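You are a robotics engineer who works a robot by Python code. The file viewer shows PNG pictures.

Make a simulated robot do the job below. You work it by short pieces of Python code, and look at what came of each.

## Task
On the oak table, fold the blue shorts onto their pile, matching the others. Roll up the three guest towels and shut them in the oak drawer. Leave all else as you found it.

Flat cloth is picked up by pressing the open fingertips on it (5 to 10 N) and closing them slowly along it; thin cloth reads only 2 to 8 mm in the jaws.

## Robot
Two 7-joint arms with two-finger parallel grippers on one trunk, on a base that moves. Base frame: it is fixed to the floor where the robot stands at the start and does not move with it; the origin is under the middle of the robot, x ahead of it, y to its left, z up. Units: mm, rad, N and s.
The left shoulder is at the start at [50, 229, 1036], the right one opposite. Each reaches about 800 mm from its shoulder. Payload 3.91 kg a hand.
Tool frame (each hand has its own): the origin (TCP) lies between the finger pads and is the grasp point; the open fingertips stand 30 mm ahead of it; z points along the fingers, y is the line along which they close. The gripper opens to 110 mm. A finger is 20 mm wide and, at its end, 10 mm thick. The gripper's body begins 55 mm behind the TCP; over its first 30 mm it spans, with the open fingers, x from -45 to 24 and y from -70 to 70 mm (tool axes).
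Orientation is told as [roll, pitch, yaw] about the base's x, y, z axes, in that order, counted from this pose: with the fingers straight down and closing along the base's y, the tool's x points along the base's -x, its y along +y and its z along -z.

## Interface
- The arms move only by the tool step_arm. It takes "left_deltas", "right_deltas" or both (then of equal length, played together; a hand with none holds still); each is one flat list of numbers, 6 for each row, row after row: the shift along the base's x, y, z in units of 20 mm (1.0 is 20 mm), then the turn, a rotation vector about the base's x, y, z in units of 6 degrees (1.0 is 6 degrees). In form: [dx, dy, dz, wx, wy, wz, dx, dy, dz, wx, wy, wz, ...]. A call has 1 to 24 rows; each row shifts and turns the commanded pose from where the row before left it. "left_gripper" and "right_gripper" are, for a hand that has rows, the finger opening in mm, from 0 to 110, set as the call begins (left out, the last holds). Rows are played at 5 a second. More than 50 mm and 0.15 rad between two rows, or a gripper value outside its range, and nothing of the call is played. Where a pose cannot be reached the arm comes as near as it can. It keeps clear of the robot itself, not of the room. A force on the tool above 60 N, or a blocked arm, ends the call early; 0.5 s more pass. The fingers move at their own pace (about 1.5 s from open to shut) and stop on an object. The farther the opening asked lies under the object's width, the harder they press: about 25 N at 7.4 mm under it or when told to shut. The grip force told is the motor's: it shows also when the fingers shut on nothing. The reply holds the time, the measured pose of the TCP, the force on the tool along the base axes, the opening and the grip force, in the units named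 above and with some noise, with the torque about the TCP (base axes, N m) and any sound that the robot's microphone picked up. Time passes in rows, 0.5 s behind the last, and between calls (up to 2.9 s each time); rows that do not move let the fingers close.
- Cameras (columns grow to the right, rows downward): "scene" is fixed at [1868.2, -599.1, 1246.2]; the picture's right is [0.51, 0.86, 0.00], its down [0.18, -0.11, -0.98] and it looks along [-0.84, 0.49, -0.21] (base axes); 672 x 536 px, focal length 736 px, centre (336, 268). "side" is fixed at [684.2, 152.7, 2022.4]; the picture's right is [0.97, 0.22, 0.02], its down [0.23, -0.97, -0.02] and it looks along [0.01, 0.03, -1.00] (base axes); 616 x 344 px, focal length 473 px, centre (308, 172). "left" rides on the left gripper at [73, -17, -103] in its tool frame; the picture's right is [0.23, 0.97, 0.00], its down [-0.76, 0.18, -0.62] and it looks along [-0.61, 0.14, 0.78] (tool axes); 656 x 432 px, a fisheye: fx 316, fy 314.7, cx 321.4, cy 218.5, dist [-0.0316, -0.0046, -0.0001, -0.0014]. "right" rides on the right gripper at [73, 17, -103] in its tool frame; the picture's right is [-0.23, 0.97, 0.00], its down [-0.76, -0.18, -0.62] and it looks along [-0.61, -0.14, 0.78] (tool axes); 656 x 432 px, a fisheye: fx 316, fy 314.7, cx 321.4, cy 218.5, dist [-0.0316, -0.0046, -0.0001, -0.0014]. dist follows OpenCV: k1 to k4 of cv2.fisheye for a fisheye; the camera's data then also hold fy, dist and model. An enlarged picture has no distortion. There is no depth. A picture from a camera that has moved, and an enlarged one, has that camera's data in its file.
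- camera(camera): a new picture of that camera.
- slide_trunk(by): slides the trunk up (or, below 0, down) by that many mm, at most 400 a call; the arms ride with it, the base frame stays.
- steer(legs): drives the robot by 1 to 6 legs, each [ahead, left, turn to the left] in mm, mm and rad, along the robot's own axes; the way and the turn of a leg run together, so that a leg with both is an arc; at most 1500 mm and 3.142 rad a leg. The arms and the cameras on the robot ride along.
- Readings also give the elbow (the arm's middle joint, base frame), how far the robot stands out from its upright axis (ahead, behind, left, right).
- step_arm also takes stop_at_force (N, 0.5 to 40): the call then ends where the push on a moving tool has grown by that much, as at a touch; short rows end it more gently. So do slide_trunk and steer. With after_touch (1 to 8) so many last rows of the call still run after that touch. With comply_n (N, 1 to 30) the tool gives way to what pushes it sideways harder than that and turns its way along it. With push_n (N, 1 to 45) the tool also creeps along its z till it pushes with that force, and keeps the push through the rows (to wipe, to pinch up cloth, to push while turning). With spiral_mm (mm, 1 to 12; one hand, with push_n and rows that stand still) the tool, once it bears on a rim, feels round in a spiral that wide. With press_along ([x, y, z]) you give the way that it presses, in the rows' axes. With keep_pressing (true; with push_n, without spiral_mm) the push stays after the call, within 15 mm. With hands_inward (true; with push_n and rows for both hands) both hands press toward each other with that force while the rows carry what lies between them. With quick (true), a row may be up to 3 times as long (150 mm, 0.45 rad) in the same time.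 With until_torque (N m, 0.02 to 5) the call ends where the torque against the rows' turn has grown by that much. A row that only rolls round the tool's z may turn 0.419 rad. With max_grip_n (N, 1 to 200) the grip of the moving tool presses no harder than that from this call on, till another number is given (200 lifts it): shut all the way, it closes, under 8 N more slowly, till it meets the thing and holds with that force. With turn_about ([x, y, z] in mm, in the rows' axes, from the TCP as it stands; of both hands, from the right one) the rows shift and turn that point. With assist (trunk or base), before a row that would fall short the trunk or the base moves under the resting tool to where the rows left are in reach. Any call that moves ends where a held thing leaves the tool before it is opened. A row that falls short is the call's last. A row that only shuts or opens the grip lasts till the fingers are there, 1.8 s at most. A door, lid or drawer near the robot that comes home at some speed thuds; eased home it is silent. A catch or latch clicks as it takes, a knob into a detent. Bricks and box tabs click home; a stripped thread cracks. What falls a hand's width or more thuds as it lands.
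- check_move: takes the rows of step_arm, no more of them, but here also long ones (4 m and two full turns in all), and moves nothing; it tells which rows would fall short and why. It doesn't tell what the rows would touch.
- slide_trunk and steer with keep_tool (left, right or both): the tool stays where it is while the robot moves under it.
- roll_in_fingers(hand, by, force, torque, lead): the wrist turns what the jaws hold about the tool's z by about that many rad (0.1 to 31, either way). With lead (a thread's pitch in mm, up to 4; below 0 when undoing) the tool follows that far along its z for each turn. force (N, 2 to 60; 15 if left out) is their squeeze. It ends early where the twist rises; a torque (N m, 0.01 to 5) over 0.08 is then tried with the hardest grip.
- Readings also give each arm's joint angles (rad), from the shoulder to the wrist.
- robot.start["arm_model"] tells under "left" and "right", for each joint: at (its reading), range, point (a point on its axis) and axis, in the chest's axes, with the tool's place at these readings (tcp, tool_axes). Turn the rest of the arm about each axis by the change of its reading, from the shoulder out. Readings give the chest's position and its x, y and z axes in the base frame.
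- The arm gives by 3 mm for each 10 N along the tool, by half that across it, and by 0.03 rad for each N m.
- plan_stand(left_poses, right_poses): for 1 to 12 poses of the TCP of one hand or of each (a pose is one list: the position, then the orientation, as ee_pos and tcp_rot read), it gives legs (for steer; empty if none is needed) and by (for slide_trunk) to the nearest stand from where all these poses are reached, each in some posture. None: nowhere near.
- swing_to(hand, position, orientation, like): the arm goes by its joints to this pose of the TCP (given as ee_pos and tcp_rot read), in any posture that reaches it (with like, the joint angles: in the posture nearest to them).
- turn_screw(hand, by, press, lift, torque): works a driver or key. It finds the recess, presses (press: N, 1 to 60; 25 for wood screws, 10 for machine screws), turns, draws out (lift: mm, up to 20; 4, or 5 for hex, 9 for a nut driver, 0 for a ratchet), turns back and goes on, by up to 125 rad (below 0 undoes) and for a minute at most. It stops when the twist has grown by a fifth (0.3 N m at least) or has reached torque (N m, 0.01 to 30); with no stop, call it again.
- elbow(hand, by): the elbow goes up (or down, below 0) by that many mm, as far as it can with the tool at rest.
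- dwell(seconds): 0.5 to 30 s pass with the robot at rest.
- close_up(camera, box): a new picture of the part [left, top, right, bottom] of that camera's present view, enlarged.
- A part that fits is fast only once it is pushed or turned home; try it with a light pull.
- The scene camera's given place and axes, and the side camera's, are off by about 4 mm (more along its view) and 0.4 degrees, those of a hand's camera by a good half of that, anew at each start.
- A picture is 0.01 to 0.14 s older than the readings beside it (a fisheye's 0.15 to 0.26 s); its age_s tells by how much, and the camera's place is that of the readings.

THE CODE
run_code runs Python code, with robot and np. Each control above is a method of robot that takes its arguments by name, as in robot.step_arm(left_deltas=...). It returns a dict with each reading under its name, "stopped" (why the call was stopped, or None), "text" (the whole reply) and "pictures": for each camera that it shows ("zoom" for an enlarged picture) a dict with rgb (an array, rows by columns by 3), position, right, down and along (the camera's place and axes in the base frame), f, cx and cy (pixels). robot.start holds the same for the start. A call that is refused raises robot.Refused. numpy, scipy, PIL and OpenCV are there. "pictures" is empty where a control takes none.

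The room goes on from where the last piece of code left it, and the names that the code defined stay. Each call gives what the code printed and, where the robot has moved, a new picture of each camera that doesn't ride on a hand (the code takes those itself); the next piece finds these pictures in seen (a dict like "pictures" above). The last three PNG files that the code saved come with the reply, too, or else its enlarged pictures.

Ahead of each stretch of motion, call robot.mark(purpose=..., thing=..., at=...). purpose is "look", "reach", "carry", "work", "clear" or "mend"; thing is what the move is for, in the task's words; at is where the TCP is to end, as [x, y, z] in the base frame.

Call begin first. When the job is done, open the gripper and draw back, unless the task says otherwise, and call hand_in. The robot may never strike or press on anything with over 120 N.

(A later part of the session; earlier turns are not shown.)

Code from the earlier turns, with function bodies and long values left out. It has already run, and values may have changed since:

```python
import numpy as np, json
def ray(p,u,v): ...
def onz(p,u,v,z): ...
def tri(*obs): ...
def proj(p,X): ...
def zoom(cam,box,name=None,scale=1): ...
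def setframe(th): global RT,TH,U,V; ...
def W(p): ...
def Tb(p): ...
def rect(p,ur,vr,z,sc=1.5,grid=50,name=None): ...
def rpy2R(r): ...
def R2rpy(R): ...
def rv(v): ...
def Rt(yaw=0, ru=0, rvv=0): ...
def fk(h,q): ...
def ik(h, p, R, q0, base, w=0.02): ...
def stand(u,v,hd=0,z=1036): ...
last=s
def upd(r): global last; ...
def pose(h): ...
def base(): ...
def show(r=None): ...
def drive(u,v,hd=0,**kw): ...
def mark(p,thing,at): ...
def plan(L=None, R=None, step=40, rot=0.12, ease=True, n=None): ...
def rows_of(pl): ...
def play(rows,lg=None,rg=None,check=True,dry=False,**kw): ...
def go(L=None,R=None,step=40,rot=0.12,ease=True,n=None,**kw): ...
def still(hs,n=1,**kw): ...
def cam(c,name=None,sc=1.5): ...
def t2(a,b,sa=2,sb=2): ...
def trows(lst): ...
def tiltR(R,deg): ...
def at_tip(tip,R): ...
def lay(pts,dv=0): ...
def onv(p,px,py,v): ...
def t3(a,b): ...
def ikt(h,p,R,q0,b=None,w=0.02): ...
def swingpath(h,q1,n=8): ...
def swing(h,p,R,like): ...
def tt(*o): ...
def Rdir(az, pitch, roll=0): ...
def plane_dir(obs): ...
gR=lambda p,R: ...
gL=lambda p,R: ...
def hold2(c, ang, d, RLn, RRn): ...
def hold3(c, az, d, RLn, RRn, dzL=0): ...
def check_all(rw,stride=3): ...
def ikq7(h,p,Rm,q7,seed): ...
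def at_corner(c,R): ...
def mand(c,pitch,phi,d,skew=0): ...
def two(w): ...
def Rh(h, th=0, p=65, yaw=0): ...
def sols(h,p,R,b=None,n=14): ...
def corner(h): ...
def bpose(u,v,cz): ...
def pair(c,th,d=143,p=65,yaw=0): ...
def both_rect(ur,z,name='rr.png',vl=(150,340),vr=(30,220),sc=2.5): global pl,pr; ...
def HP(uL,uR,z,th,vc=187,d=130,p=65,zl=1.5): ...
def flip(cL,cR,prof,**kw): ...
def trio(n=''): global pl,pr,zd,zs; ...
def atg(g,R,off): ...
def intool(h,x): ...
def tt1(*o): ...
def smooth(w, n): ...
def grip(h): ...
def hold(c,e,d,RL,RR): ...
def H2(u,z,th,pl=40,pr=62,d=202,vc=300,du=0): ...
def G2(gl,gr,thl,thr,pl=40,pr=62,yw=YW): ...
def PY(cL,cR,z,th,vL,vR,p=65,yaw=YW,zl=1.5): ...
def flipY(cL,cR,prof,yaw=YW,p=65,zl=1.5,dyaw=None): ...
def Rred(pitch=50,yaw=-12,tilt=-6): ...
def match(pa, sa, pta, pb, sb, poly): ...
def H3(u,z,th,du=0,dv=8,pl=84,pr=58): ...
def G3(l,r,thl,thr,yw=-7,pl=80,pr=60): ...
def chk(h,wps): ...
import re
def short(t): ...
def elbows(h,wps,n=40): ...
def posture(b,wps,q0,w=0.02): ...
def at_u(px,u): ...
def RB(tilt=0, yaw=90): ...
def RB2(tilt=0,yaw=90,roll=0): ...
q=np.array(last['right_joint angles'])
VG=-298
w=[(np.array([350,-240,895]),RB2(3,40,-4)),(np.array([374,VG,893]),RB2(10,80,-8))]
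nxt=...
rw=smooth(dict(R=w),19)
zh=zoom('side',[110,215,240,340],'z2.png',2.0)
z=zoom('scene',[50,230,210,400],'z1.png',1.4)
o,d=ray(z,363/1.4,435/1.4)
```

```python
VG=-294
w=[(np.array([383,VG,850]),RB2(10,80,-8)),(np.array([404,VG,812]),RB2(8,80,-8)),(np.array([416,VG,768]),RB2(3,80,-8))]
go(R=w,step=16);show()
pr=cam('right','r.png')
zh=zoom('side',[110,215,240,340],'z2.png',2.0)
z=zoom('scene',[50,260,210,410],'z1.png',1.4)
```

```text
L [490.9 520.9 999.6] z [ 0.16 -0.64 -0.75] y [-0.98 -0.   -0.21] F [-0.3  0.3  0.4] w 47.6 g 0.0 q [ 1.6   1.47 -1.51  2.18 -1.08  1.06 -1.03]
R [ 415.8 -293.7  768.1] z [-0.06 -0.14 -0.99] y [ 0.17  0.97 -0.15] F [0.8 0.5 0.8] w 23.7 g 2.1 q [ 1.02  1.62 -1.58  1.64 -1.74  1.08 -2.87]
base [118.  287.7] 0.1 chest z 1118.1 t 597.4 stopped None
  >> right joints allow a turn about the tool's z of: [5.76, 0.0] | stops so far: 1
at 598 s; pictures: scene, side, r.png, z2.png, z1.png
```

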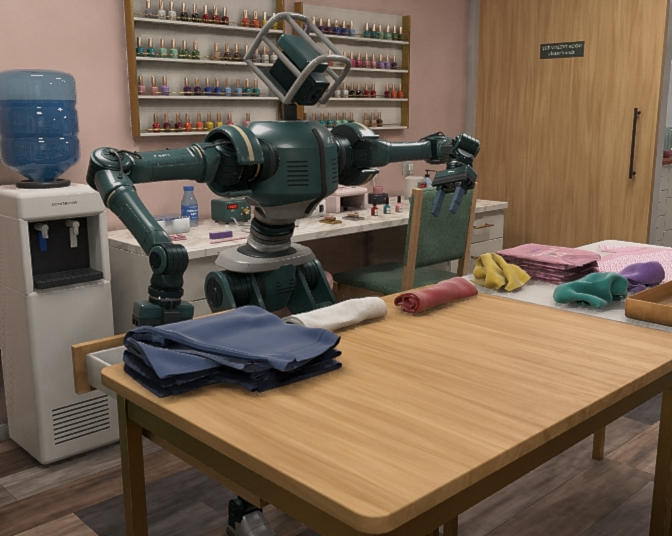

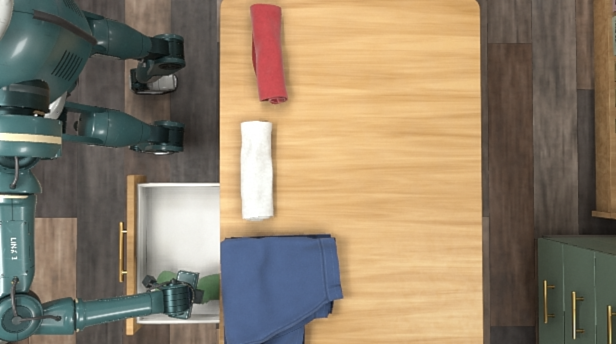

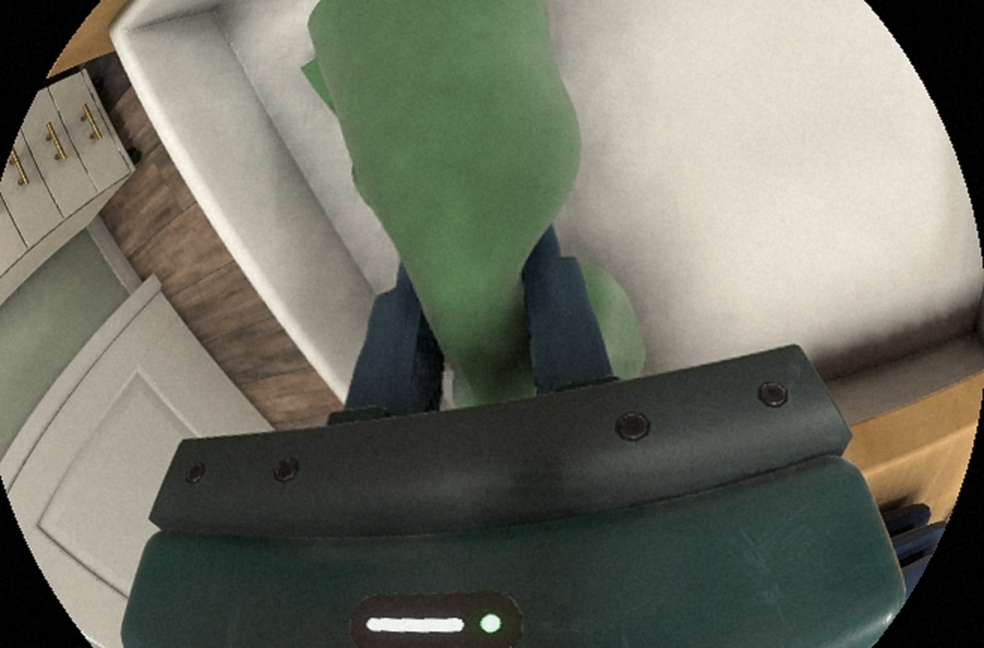

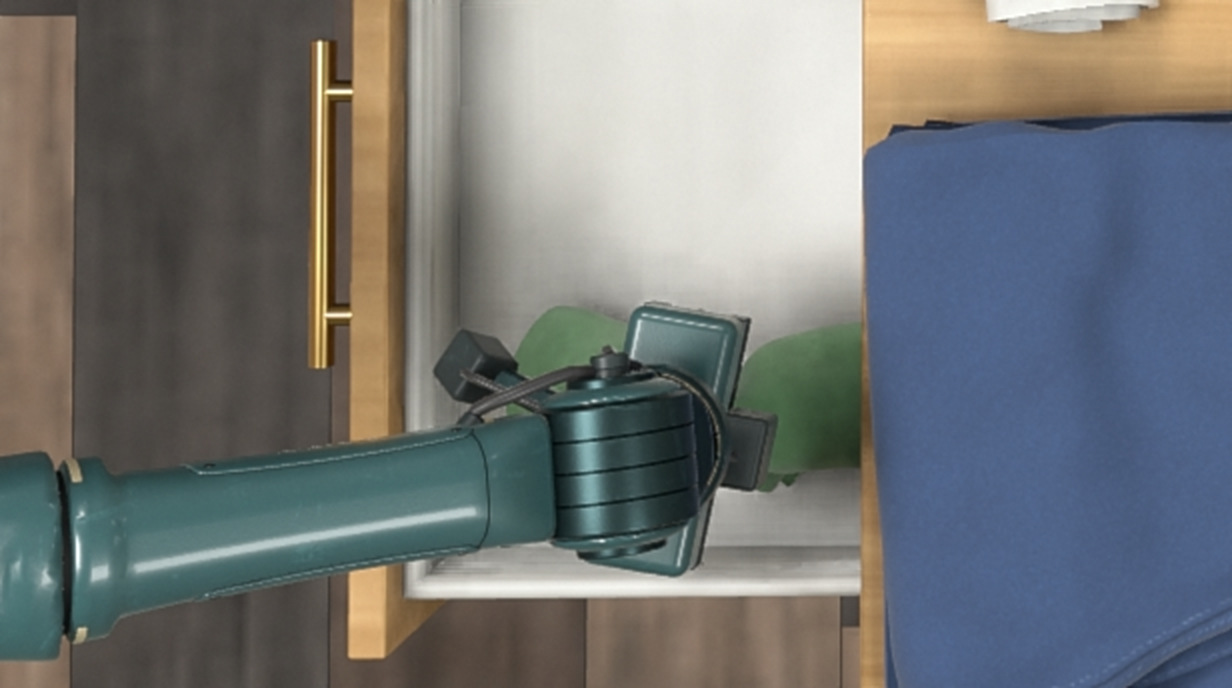

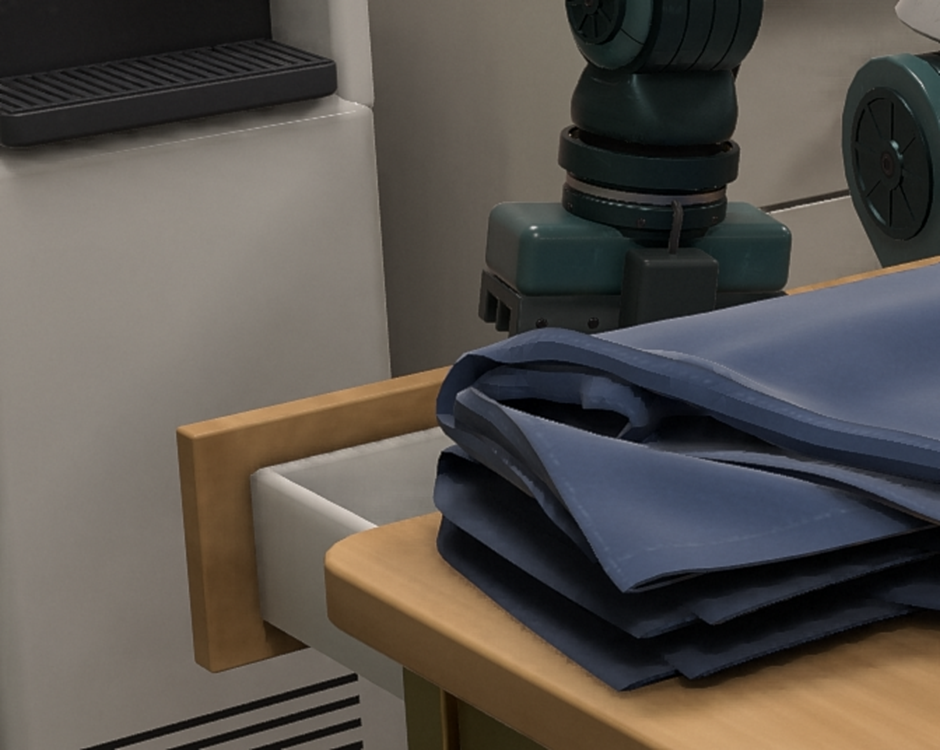

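```python
import inspect
show()
```

```text
L [490.9 520.9 999.6] z [ 0.16 -0.64 -0.75] y [-0.98 -0.   -0.21] F [-0.3  0.3  0.4] w 47.6 g 0.0 q [ 1.6   1.47 -1.51  2.18 -1.08  1.06 -1.03]
R [ 415.8 -293.7  768.1] z [-0.06 -0.14 -0.99] y [ 0.17  0.97 -0.15] F [0.8 0.5 0.8] w 23.7 g 2.1 q [ 1.02  1.62 -1.58  1.64 -1.74  1.08 -2.87]
base [118.  287.7] 0.1 chest z 1118.1 t 597.4 stopped None
  >> right joints allow a turn about the tool's z of: [5.76, 0.0] | stops so far: 1
at 598 s; pictures: none, as the robot has not moved
```

```python
cam('right','a.png')
zoom('side',[110,165,240,340],'b.png')
zoom('scene',[70,230,230,380],'c.png')
```

```text
at 598 s; pictures: a.png, b.png, c.png
```

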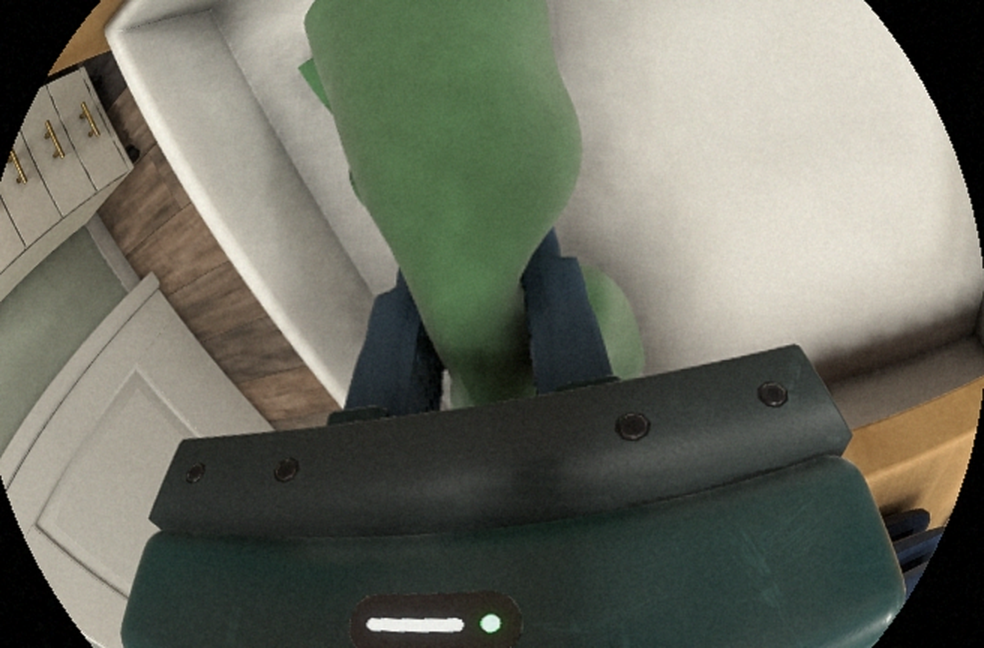

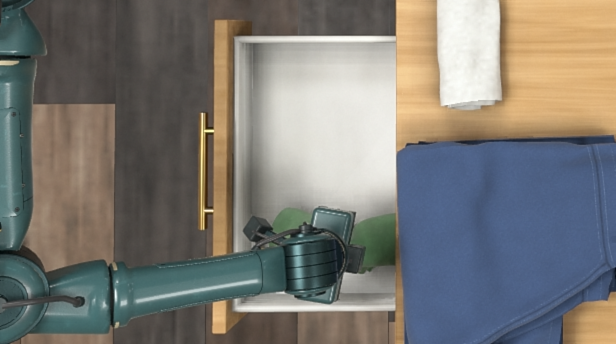

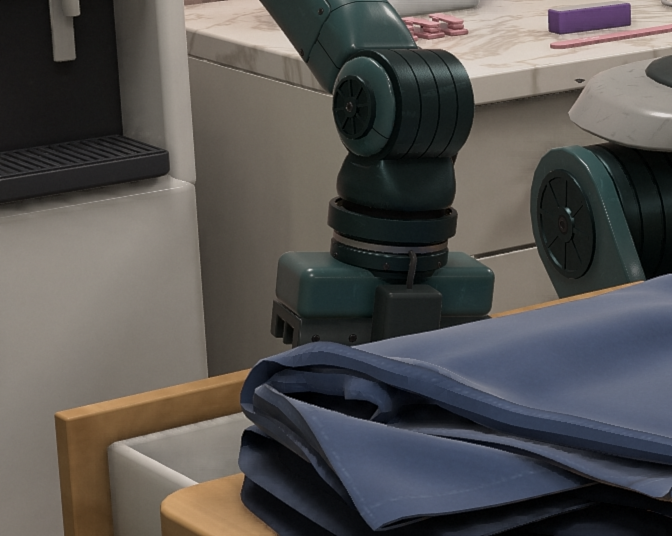

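```python
mark('carry','green guest towel',(418,-298,724))
r=go(R=[((418,-298,724),RB2(0,80,-8))],step=12,stop_at_force=5)
show()
cam('right','a.png')
zoom('side',[110,165,240,340],'b.png')
```

```text
L [490.8 521.1 999.5] z [ 0.16 -0.64 -0.75] y [-0.98 -0.   -0.21] F [-0.1  0.2 -0.2] w 47.6 g 0.0 q [ 1.6   1.47 -1.51  2.18 -1.08  1.06 -1.03]
R [ 417.5 -297.7  727.4] z [ 0.   -0.14 -0.99] y [ 0.17  0.98 -0.14] F [-0.4 -0.3  1.8] w 23.9 g 1.9 q [ 0.94  1.57 -1.63  1.57 -1.75  0.89 -2.85]
base [118.  287.7] 0.1 chest z 1118.0 t 600.2 stopped stopped in row 5 (right hand): the force on the tool changed by as much as was asked; the commanded pose now lies on the row's line, as far along as the tool got
  >> right joints allow a turn about the tool's z of: [5.76, -0.175] | stops so far: 1 | stopped in row 5 (right hand): the force on the tool changed by as much as was asked; the commanded pose now lies on the row's line, as far along as the tool got
at 600 s; pictures: scene, side, a.png, b.png
```

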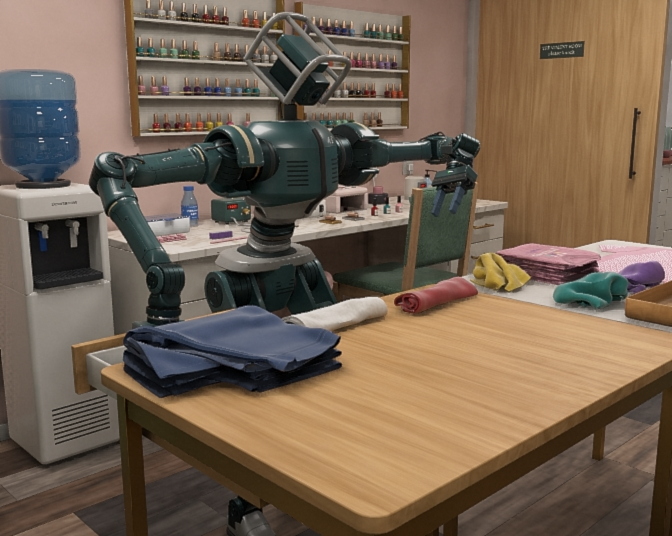

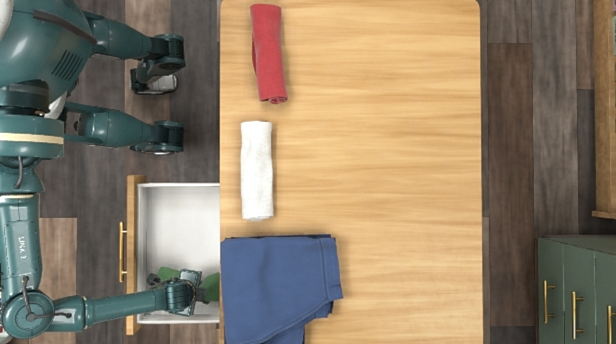

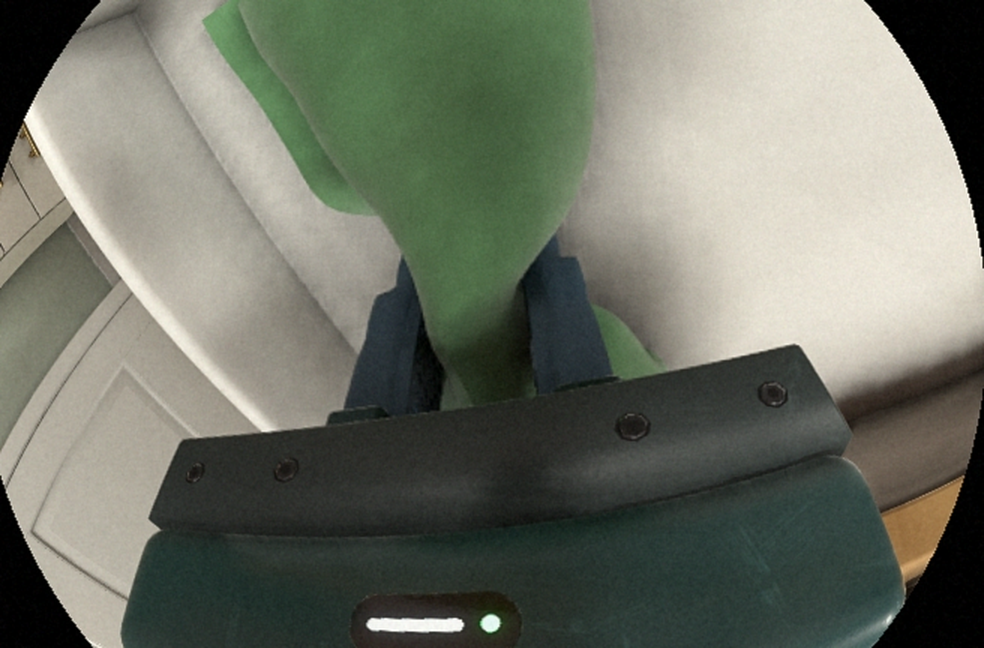

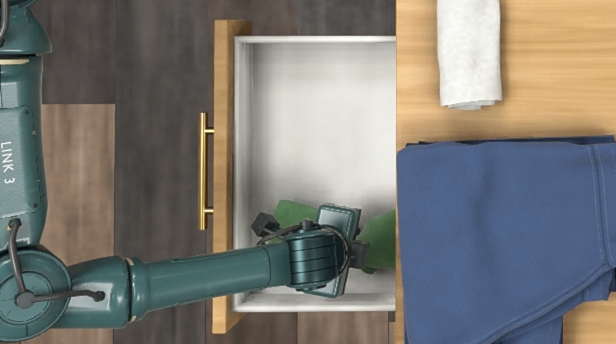

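```python
mark('clear','green guest towel',(416,-280,880))
p0,R0=pose('right')
r=go(R=[(p0+[0,0,5],R0)],n=4,ease=False,rg=82)
show()
r=go(R=[((417,-291,785),RB2(0,80,-8)),((416,-280,880),RB2(0,76,-6))],step=40)
show()
cam('right','a.png')
zoom('side',[110,165,240,340],'b.png')
```

```text
L [490.8 520.9 999.6] z [ 0.3  -0.6  -0.74] y [-0.95 -0.13 -0.28] F [-0.2  0.5  0. ] w 47.6 g 0.0 q [ 1.6   1.47 -1.51  2.18 -1.08  1.06 -1.03]
R [ 418.2 -297.   731.5] z [ 0.   -0.15 -0.99] y [ 0.17  0.97 -0.14] F [ 0.4 -0.1 -0.3] w 82.3 g 0.1 q [ 0.95  1.57 -1.62  1.49 -1.52  0.91 -3.01]
base [118.  287.7] 0.1 chest z 1118.1 t 602.1 stopped None
  >> right joints allow a turn about the tool's z of: [5.934, 0.0] | stops so far: 1
L [490.9 521.  999.6] z [ 0.3  -0.6  -0.74] y [-0.95 -0.13 -0.28] F [-0.1  0.   0. ] w 47.6 g 0.1 q [ 1.6   1.47 -1.52  2.18 -1.08  1.06 -1.03]
R [ 416.2 -280.4  879.3] z [-0.  -0.1 -1. ] y [ 0.24  0.97 -0.1 ] F [ 0.4 -0.2 -0.2] w 82.3 g 0.0 q [ 1.19  1.79 -1.43  1.72 -1.48  1.33 -2.92]
base [118.  287.7] 0.1 chest z 1118.5 t 604.1 stopped None
  >> right joints allow a turn about the tool's z of: [5.934, 0.0] | stops so far: 1
at 604 s; pictures: scene, side, a.png, b.png
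```

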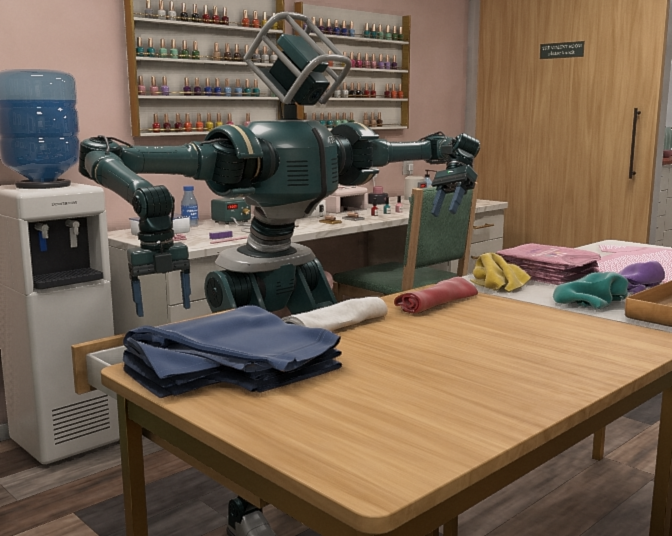

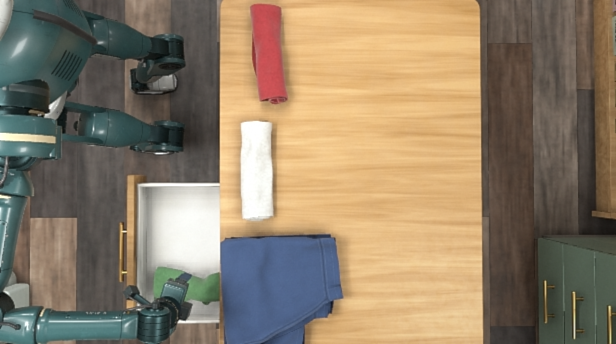

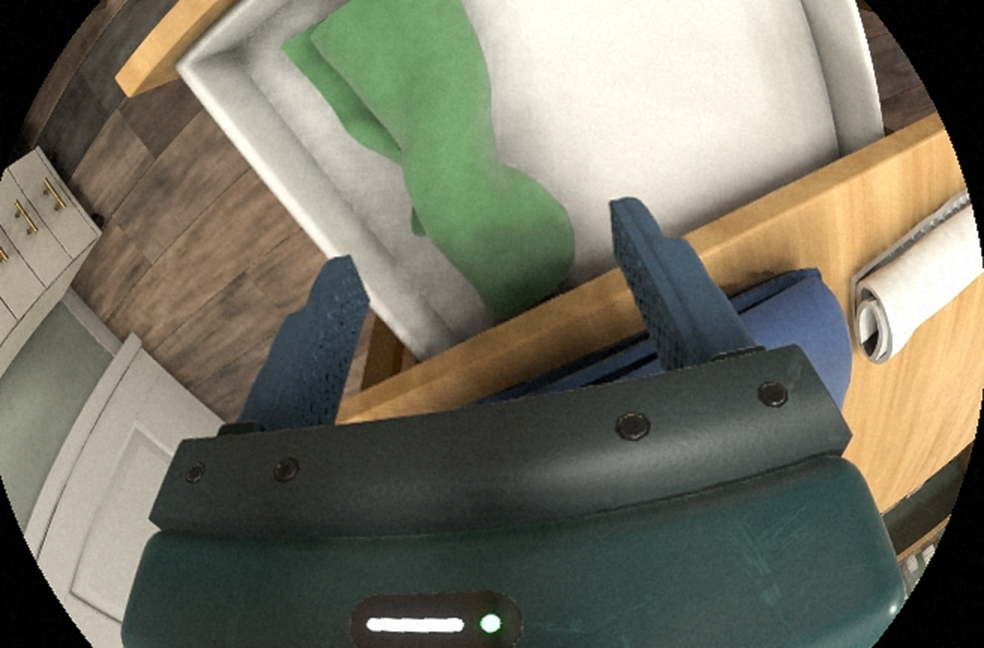

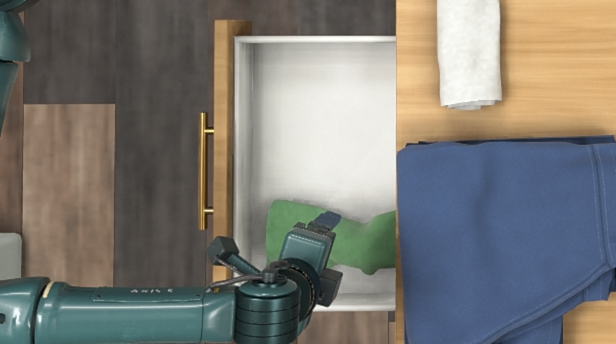

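```python
p=cam('right')
rect(p,(240,580),(-400,-150),705,sc=3,name='a.png')
z=zoom('side',[135,250,225,330],'b.png',1.5)
zoom('right',[150,0,450,240],'c.png',1.5)
```

```text
at 604 s; pictures: a.png, b.png, c.png
```

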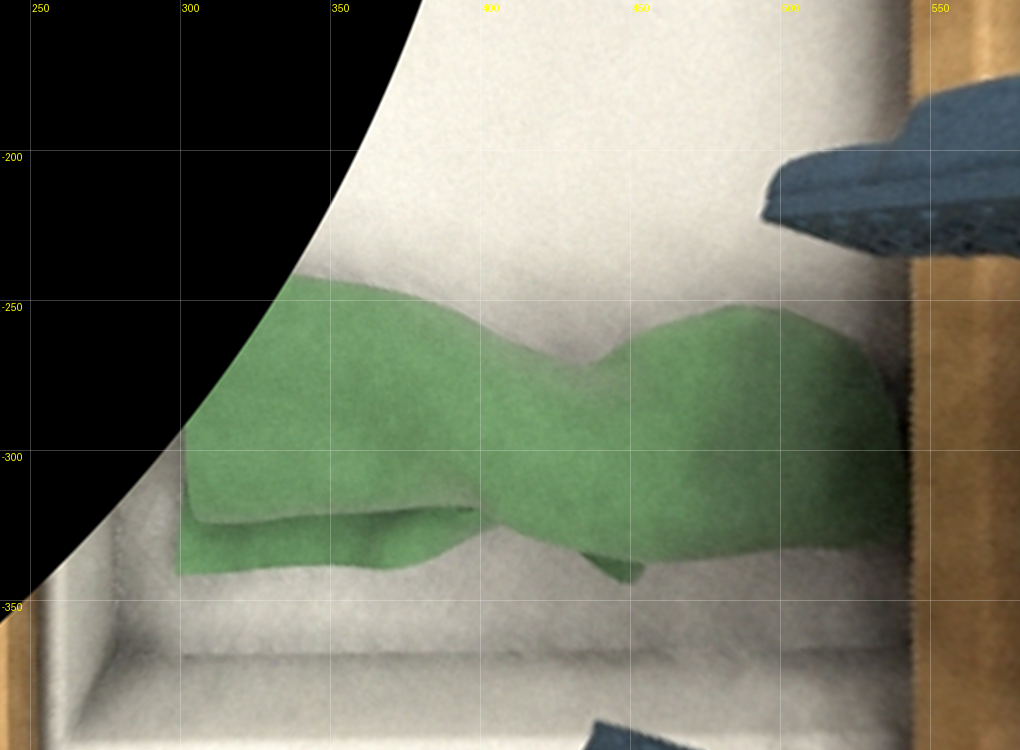

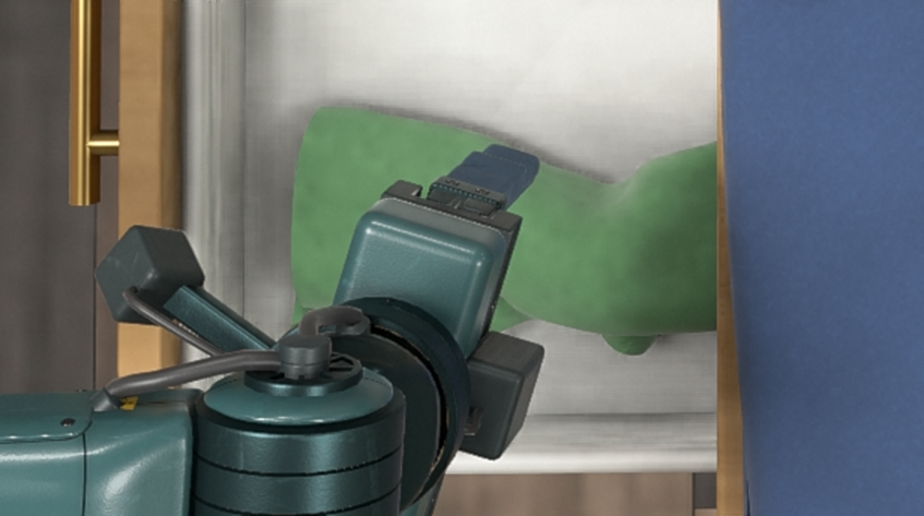

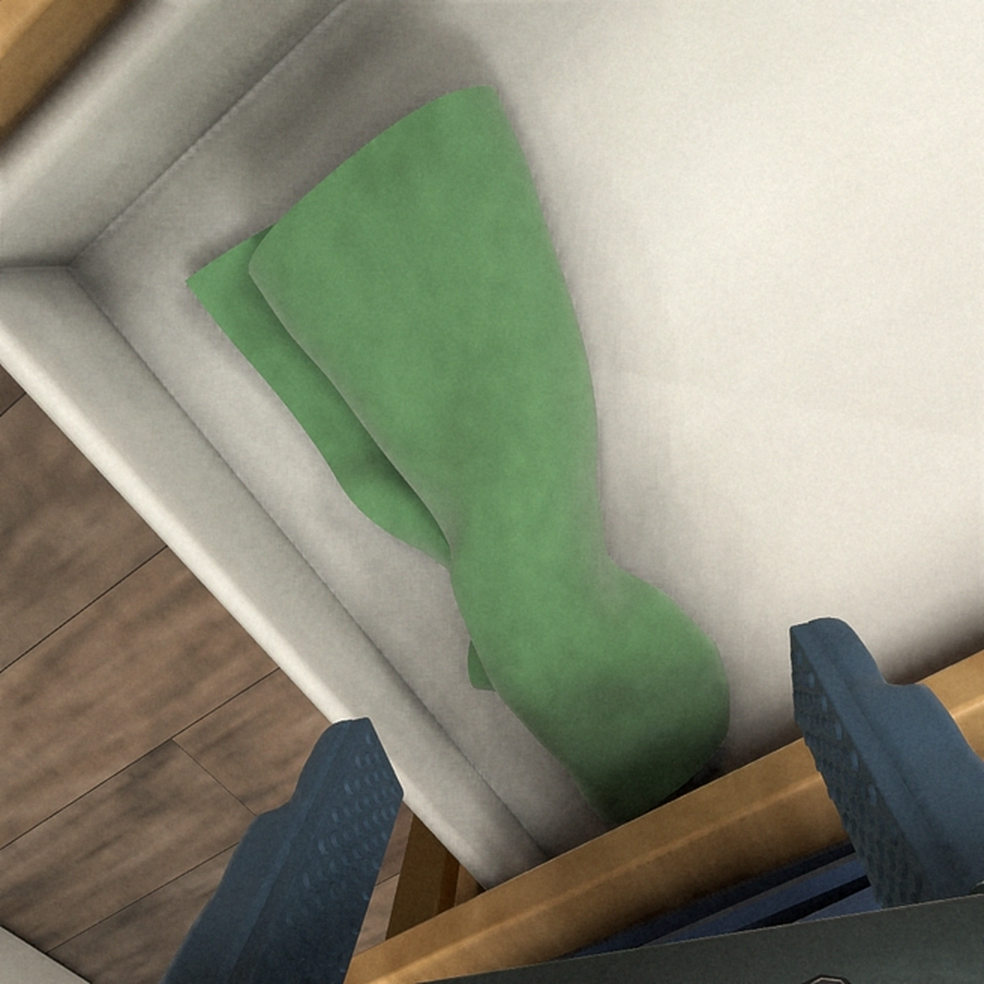

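```python
pl=cam('left','a.png')
print(Tb(pl['position']), Tb(p['position']))
q=proj(pl,W(np.array([[420,-298,705.],[500,-298,740]])));print(q)
cx,cy=q[0]
zoom('left',[int(cx-50),int(max(0,cy-35)),int(cx+50),int(max(0,cy-35))+70],'b.png',1.5)
rect(z,(240,580),(-400,-150),705,sc=3,name='c.png')
```

```text
[ 481.43  529.46 1126.9 ] [ 351.04 -247.5   983.5 ]
[[ 413.97  -91.83]
 [ 383.6  -106.31]]
at 604 s; pictures: a.png, b.png, c.png
```

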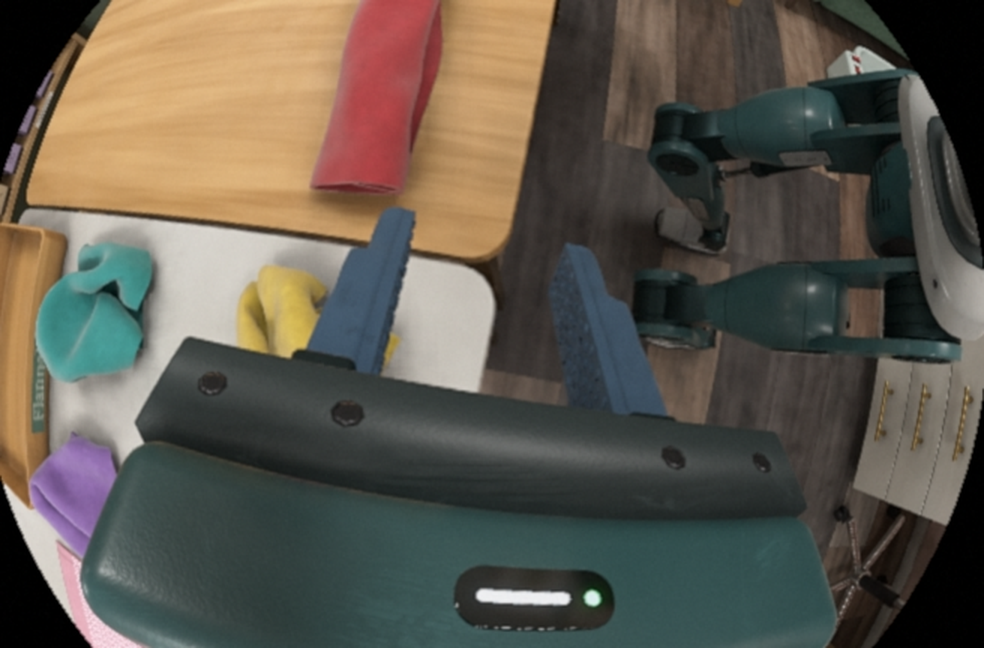

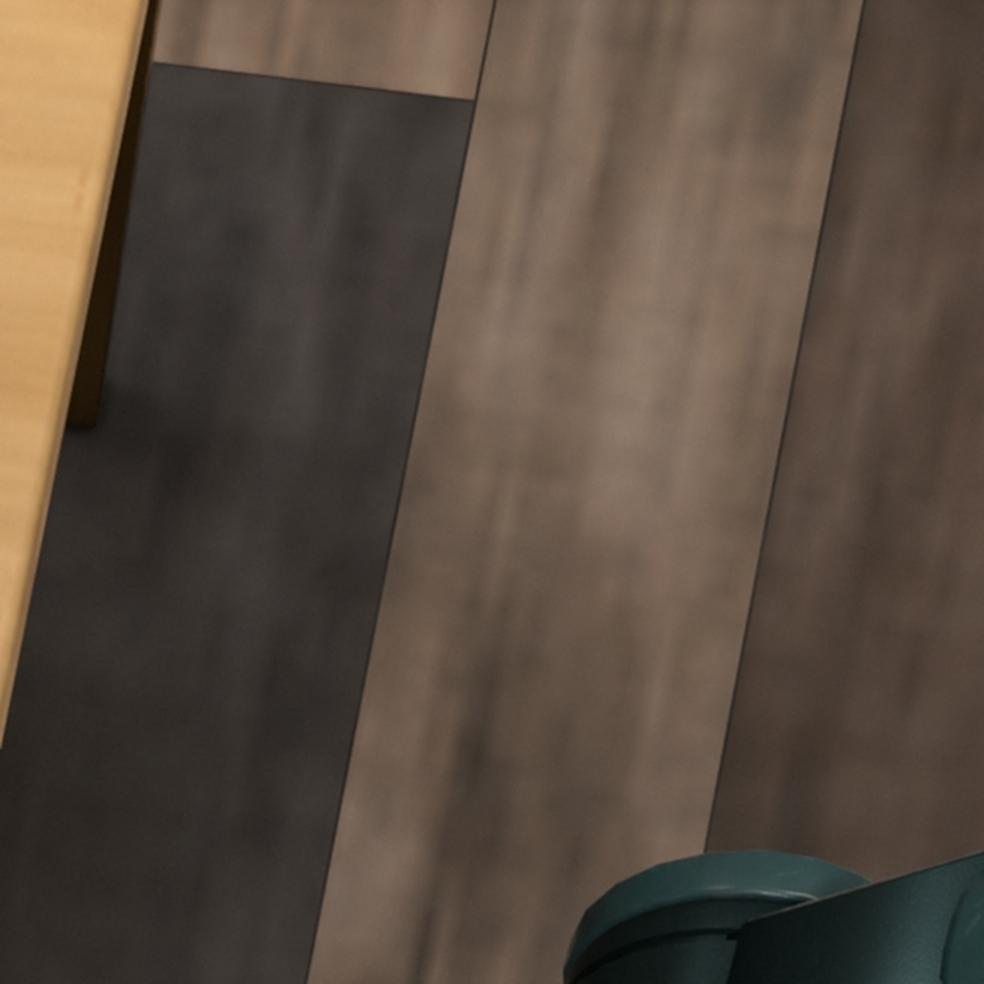

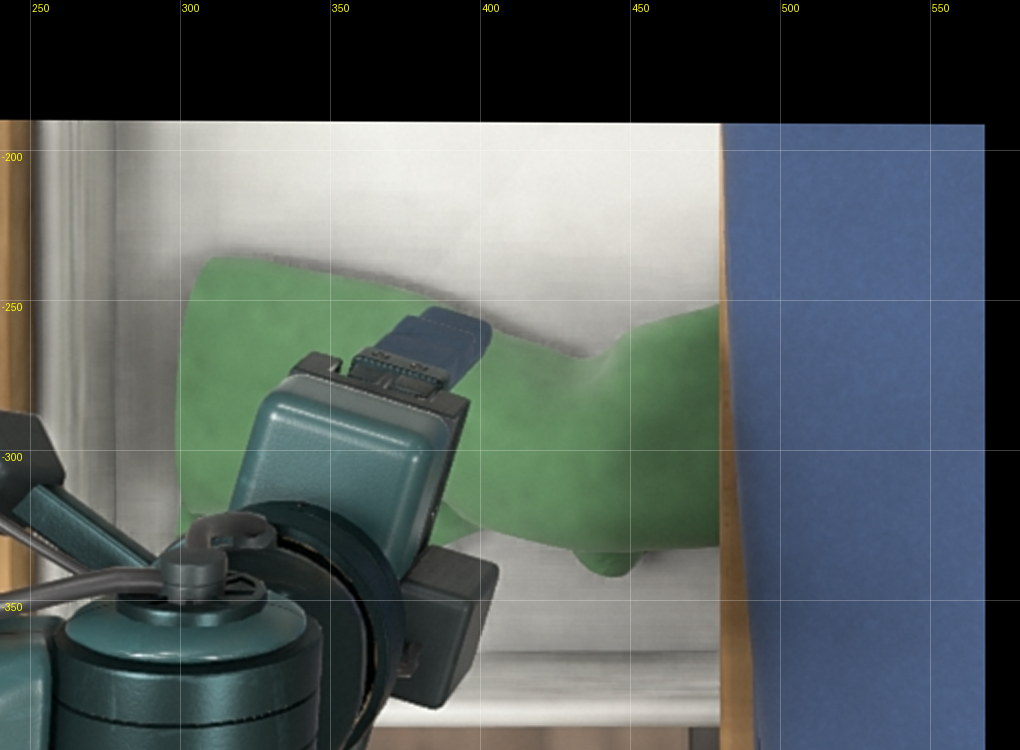

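```python
mark('mend','green guest towel',(405,-294,795))
print(short(chk('right',[((405,-292,800),RB2(0,79,-8)),((412,-297,730),RB2(0,79,-8)),((392,-297,730),RB2(0,79,-8))])))
r=go(R=[((403,-290,800),RB2(0,79,-8))],step=40,rg=92)
show()
p=cam('right','a.png')
rect(p,(240,600),(-400,-150),705,sc=3,name='b.png')
```

```text
OK
L [490.7 520.9 999.6] z [ 0.3  -0.6  -0.74] y [-0.95 -0.13 -0.28] F [0.  0.1 0.2] w 47.6 g 0.0 q [ 1.6   1.47 -1.52  2.18 -1.08  1.06 -1.03]
R [ 402.9 -290.4  800.1] z [-0.   -0.14 -0.99] y [ 0.19  0.97 -0.14] F [ 0.3 -0.1 -0.1] w 92.2 g 0.0 q [ 1.07  1.74 -1.57  1.67 -1.53  1.07 -2.97]
base [118.  287.7] 0.1 chest z 1118.5 t 605.4 stopped None
  >> right joints allow a turn about the tool's z of: [5.934, 0.0] | stops so far: 1
at 605 s; pictures: scene, side, a.png, b.png
```

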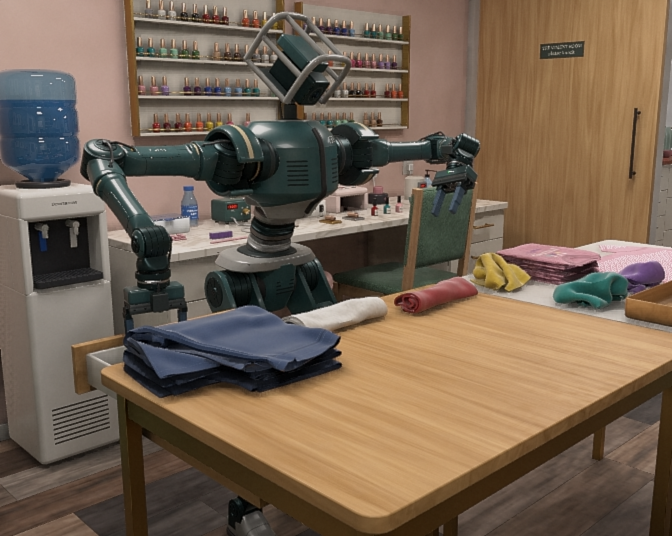

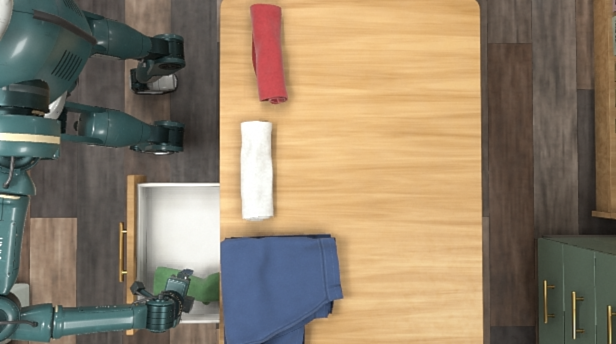

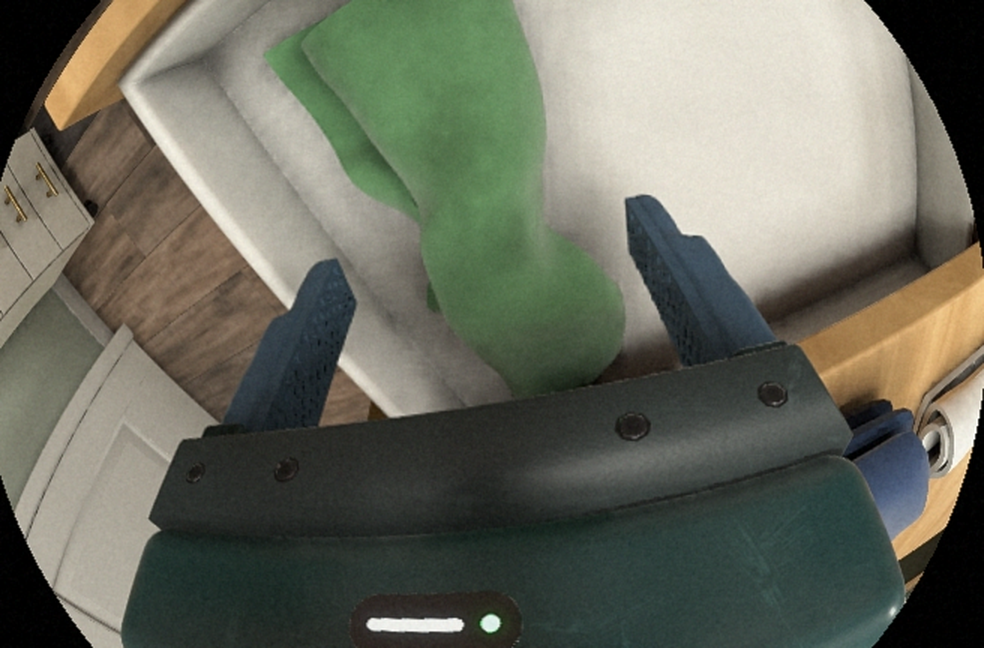

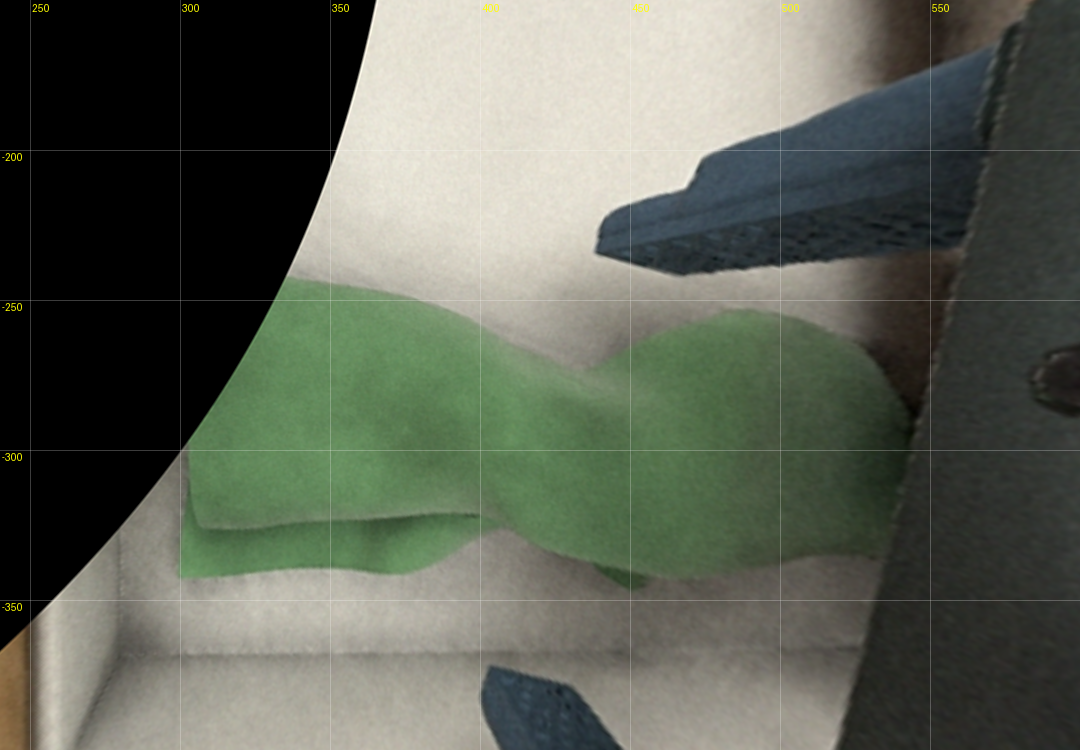

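```python
mark('mend','green guest towel',(398,-297,731))
Rg=RB2(0,79,-8)
r=go(R=[((416,-295,760),Rg),((419,-296,728),Rg)],step=25,rg=84)
r=still(['right'],1,rg=27)
show()
r=go(R=[((410,-297,737),Rg),((397,-298,731),Rg)],step=7,ease=False)
show()
p=cam('right','a.png')
zoom('side',[135,250,225,330],'b.png',1.5)
```

```text
L [490.7 520.9 999.6] z [ 0.3  -0.6  -0.74] y [-0.95 -0.13 -0.28] F [-0.2  0.1  0.2] w 47.6 g 0.0 q [ 1.6   1.47 -1.52  2.18 -1.08  1.06 -1.03]
R [ 418.7 -296.   728.2] z [-0.   -0.14 -0.99] y [ 0.19  0.97 -0.14] F [-0.1 -0.2  0.4] w 27.6 g 2.0 q [ 0.97  1.56 -1.65  1.48 -1.5   0.9  -3.  ]
base [118.  287.7] 0.1 chest z 1118.5 t 607.9 stopped None
  >> right joints allow a turn about the tool's z of: [5.934, 0.0] | stops so far: 1
L [490.7 520.9 999.6] z [ 0.3  -0.6  -0.74] y [-0.95 -0.13 -0.28] F [-0.3  0.3 -0.1] w 47.6 g 0.0 q [ 1.6   1.47 -1.52  2.18 -1.08  1.06 -1.03]
R [ 397.3 -298.2  731.7] z [-0.   -0.14 -0.99] y [ 0.19  0.97 -0.14] F [ 0.4 -0.1 -0.1] w 27.4 g 1.3 q [ 0.95  1.62 -1.66  1.53 -1.5   0.87 -3.01]
base [118.  287.7] 0.1 chest z 1118.5 t 609.1 stopped None
  >> right joints allow a turn about the tool's z of: [5.934, 0.0] | stops so far: 1
at 609 s; pictures: scene, side, a.png, b.png
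```

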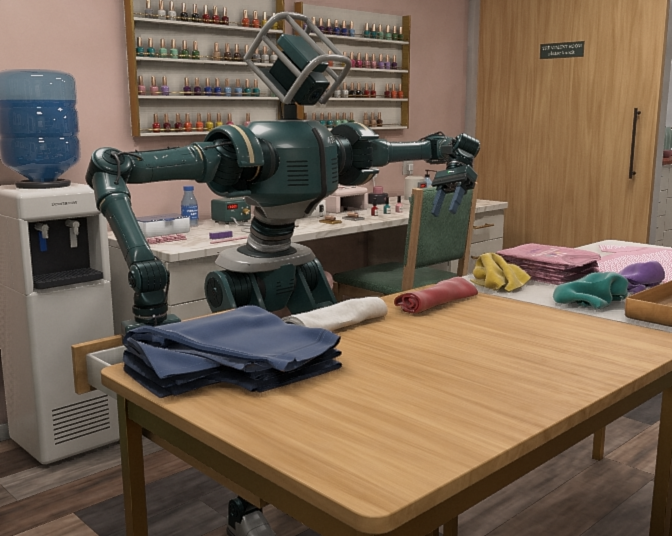

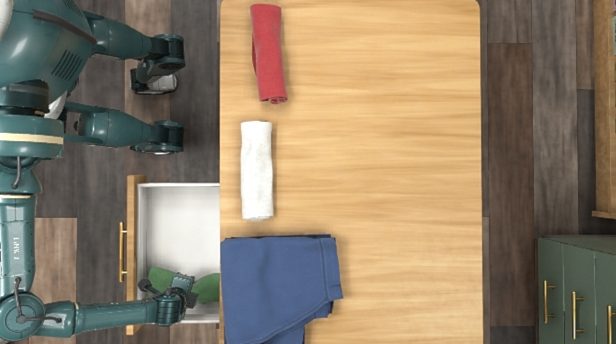

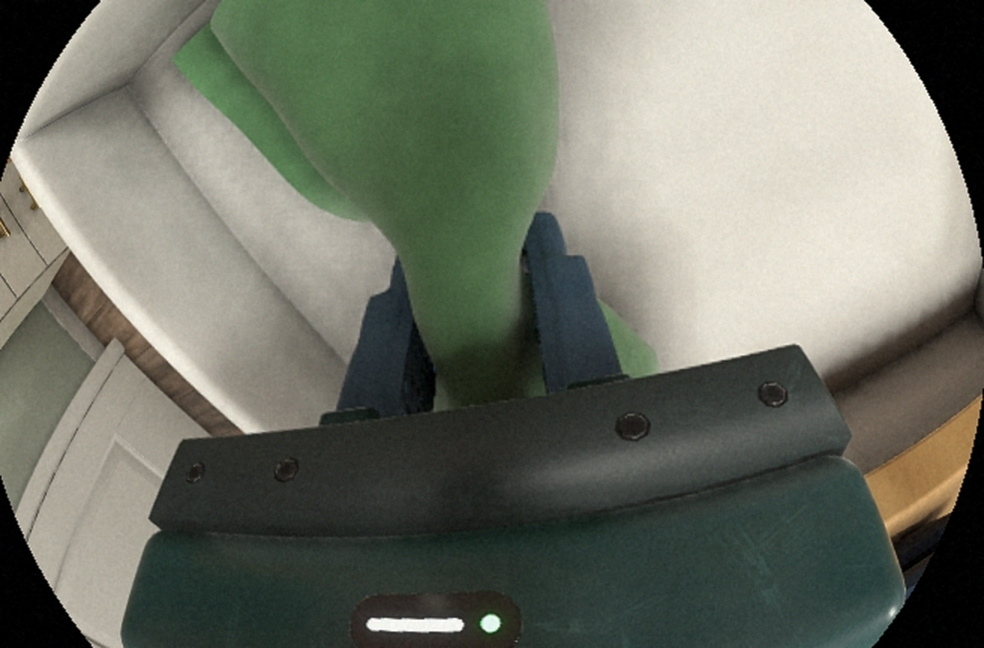

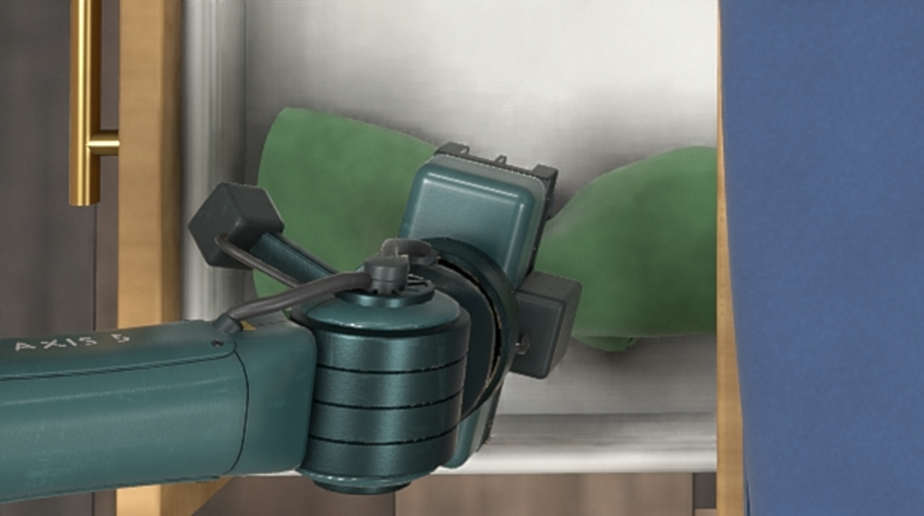

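```python
mark('clear','green guest towel',(400,-250,850))
p0,R0=pose('right')
r=go(R=[(p0+[0,0,1],R0)],n=3,ease=False,rg=84)
r=go(R=[((397,-292,785),Rg),((400,-245,850),RB2(0,76,-4))],step=40)
show()
p=cam('right','a.png')
rect(p,(240,600),(-400,-150),705,sc=3,name='b.png')
zoom('side',[135,250,225,330],'c.png',1.5)
```

```text
L [491.  521.1 999.6] z [ 0.3  -0.61 -0.74] y [-0.95 -0.12 -0.29] F [-0.3 -0.   0.1] w 47.6 g 0.0 q [ 1.72  1.47 -1.61  2.18 -1.06  1.07 -1.02]
R [ 399.6 -245.4  850.4] z [ 0.   -0.07 -1.  ] y [ 0.24  0.97 -0.07] F [ 0.5 -0.  -0.4] w 84.0 g 0.0 q [ 1.31  1.83 -1.6   1.86 -1.52  1.27 -2.85]
base [118.  287.7] 0.1 chest z 1111.6 t 612.0 stopped None
  >> right joints allow a turn about the tool's z of: [5.76, 0.0] | stops so far: 1
at 612 s; pictures: scene, side, a.png, b.png, c.png
```

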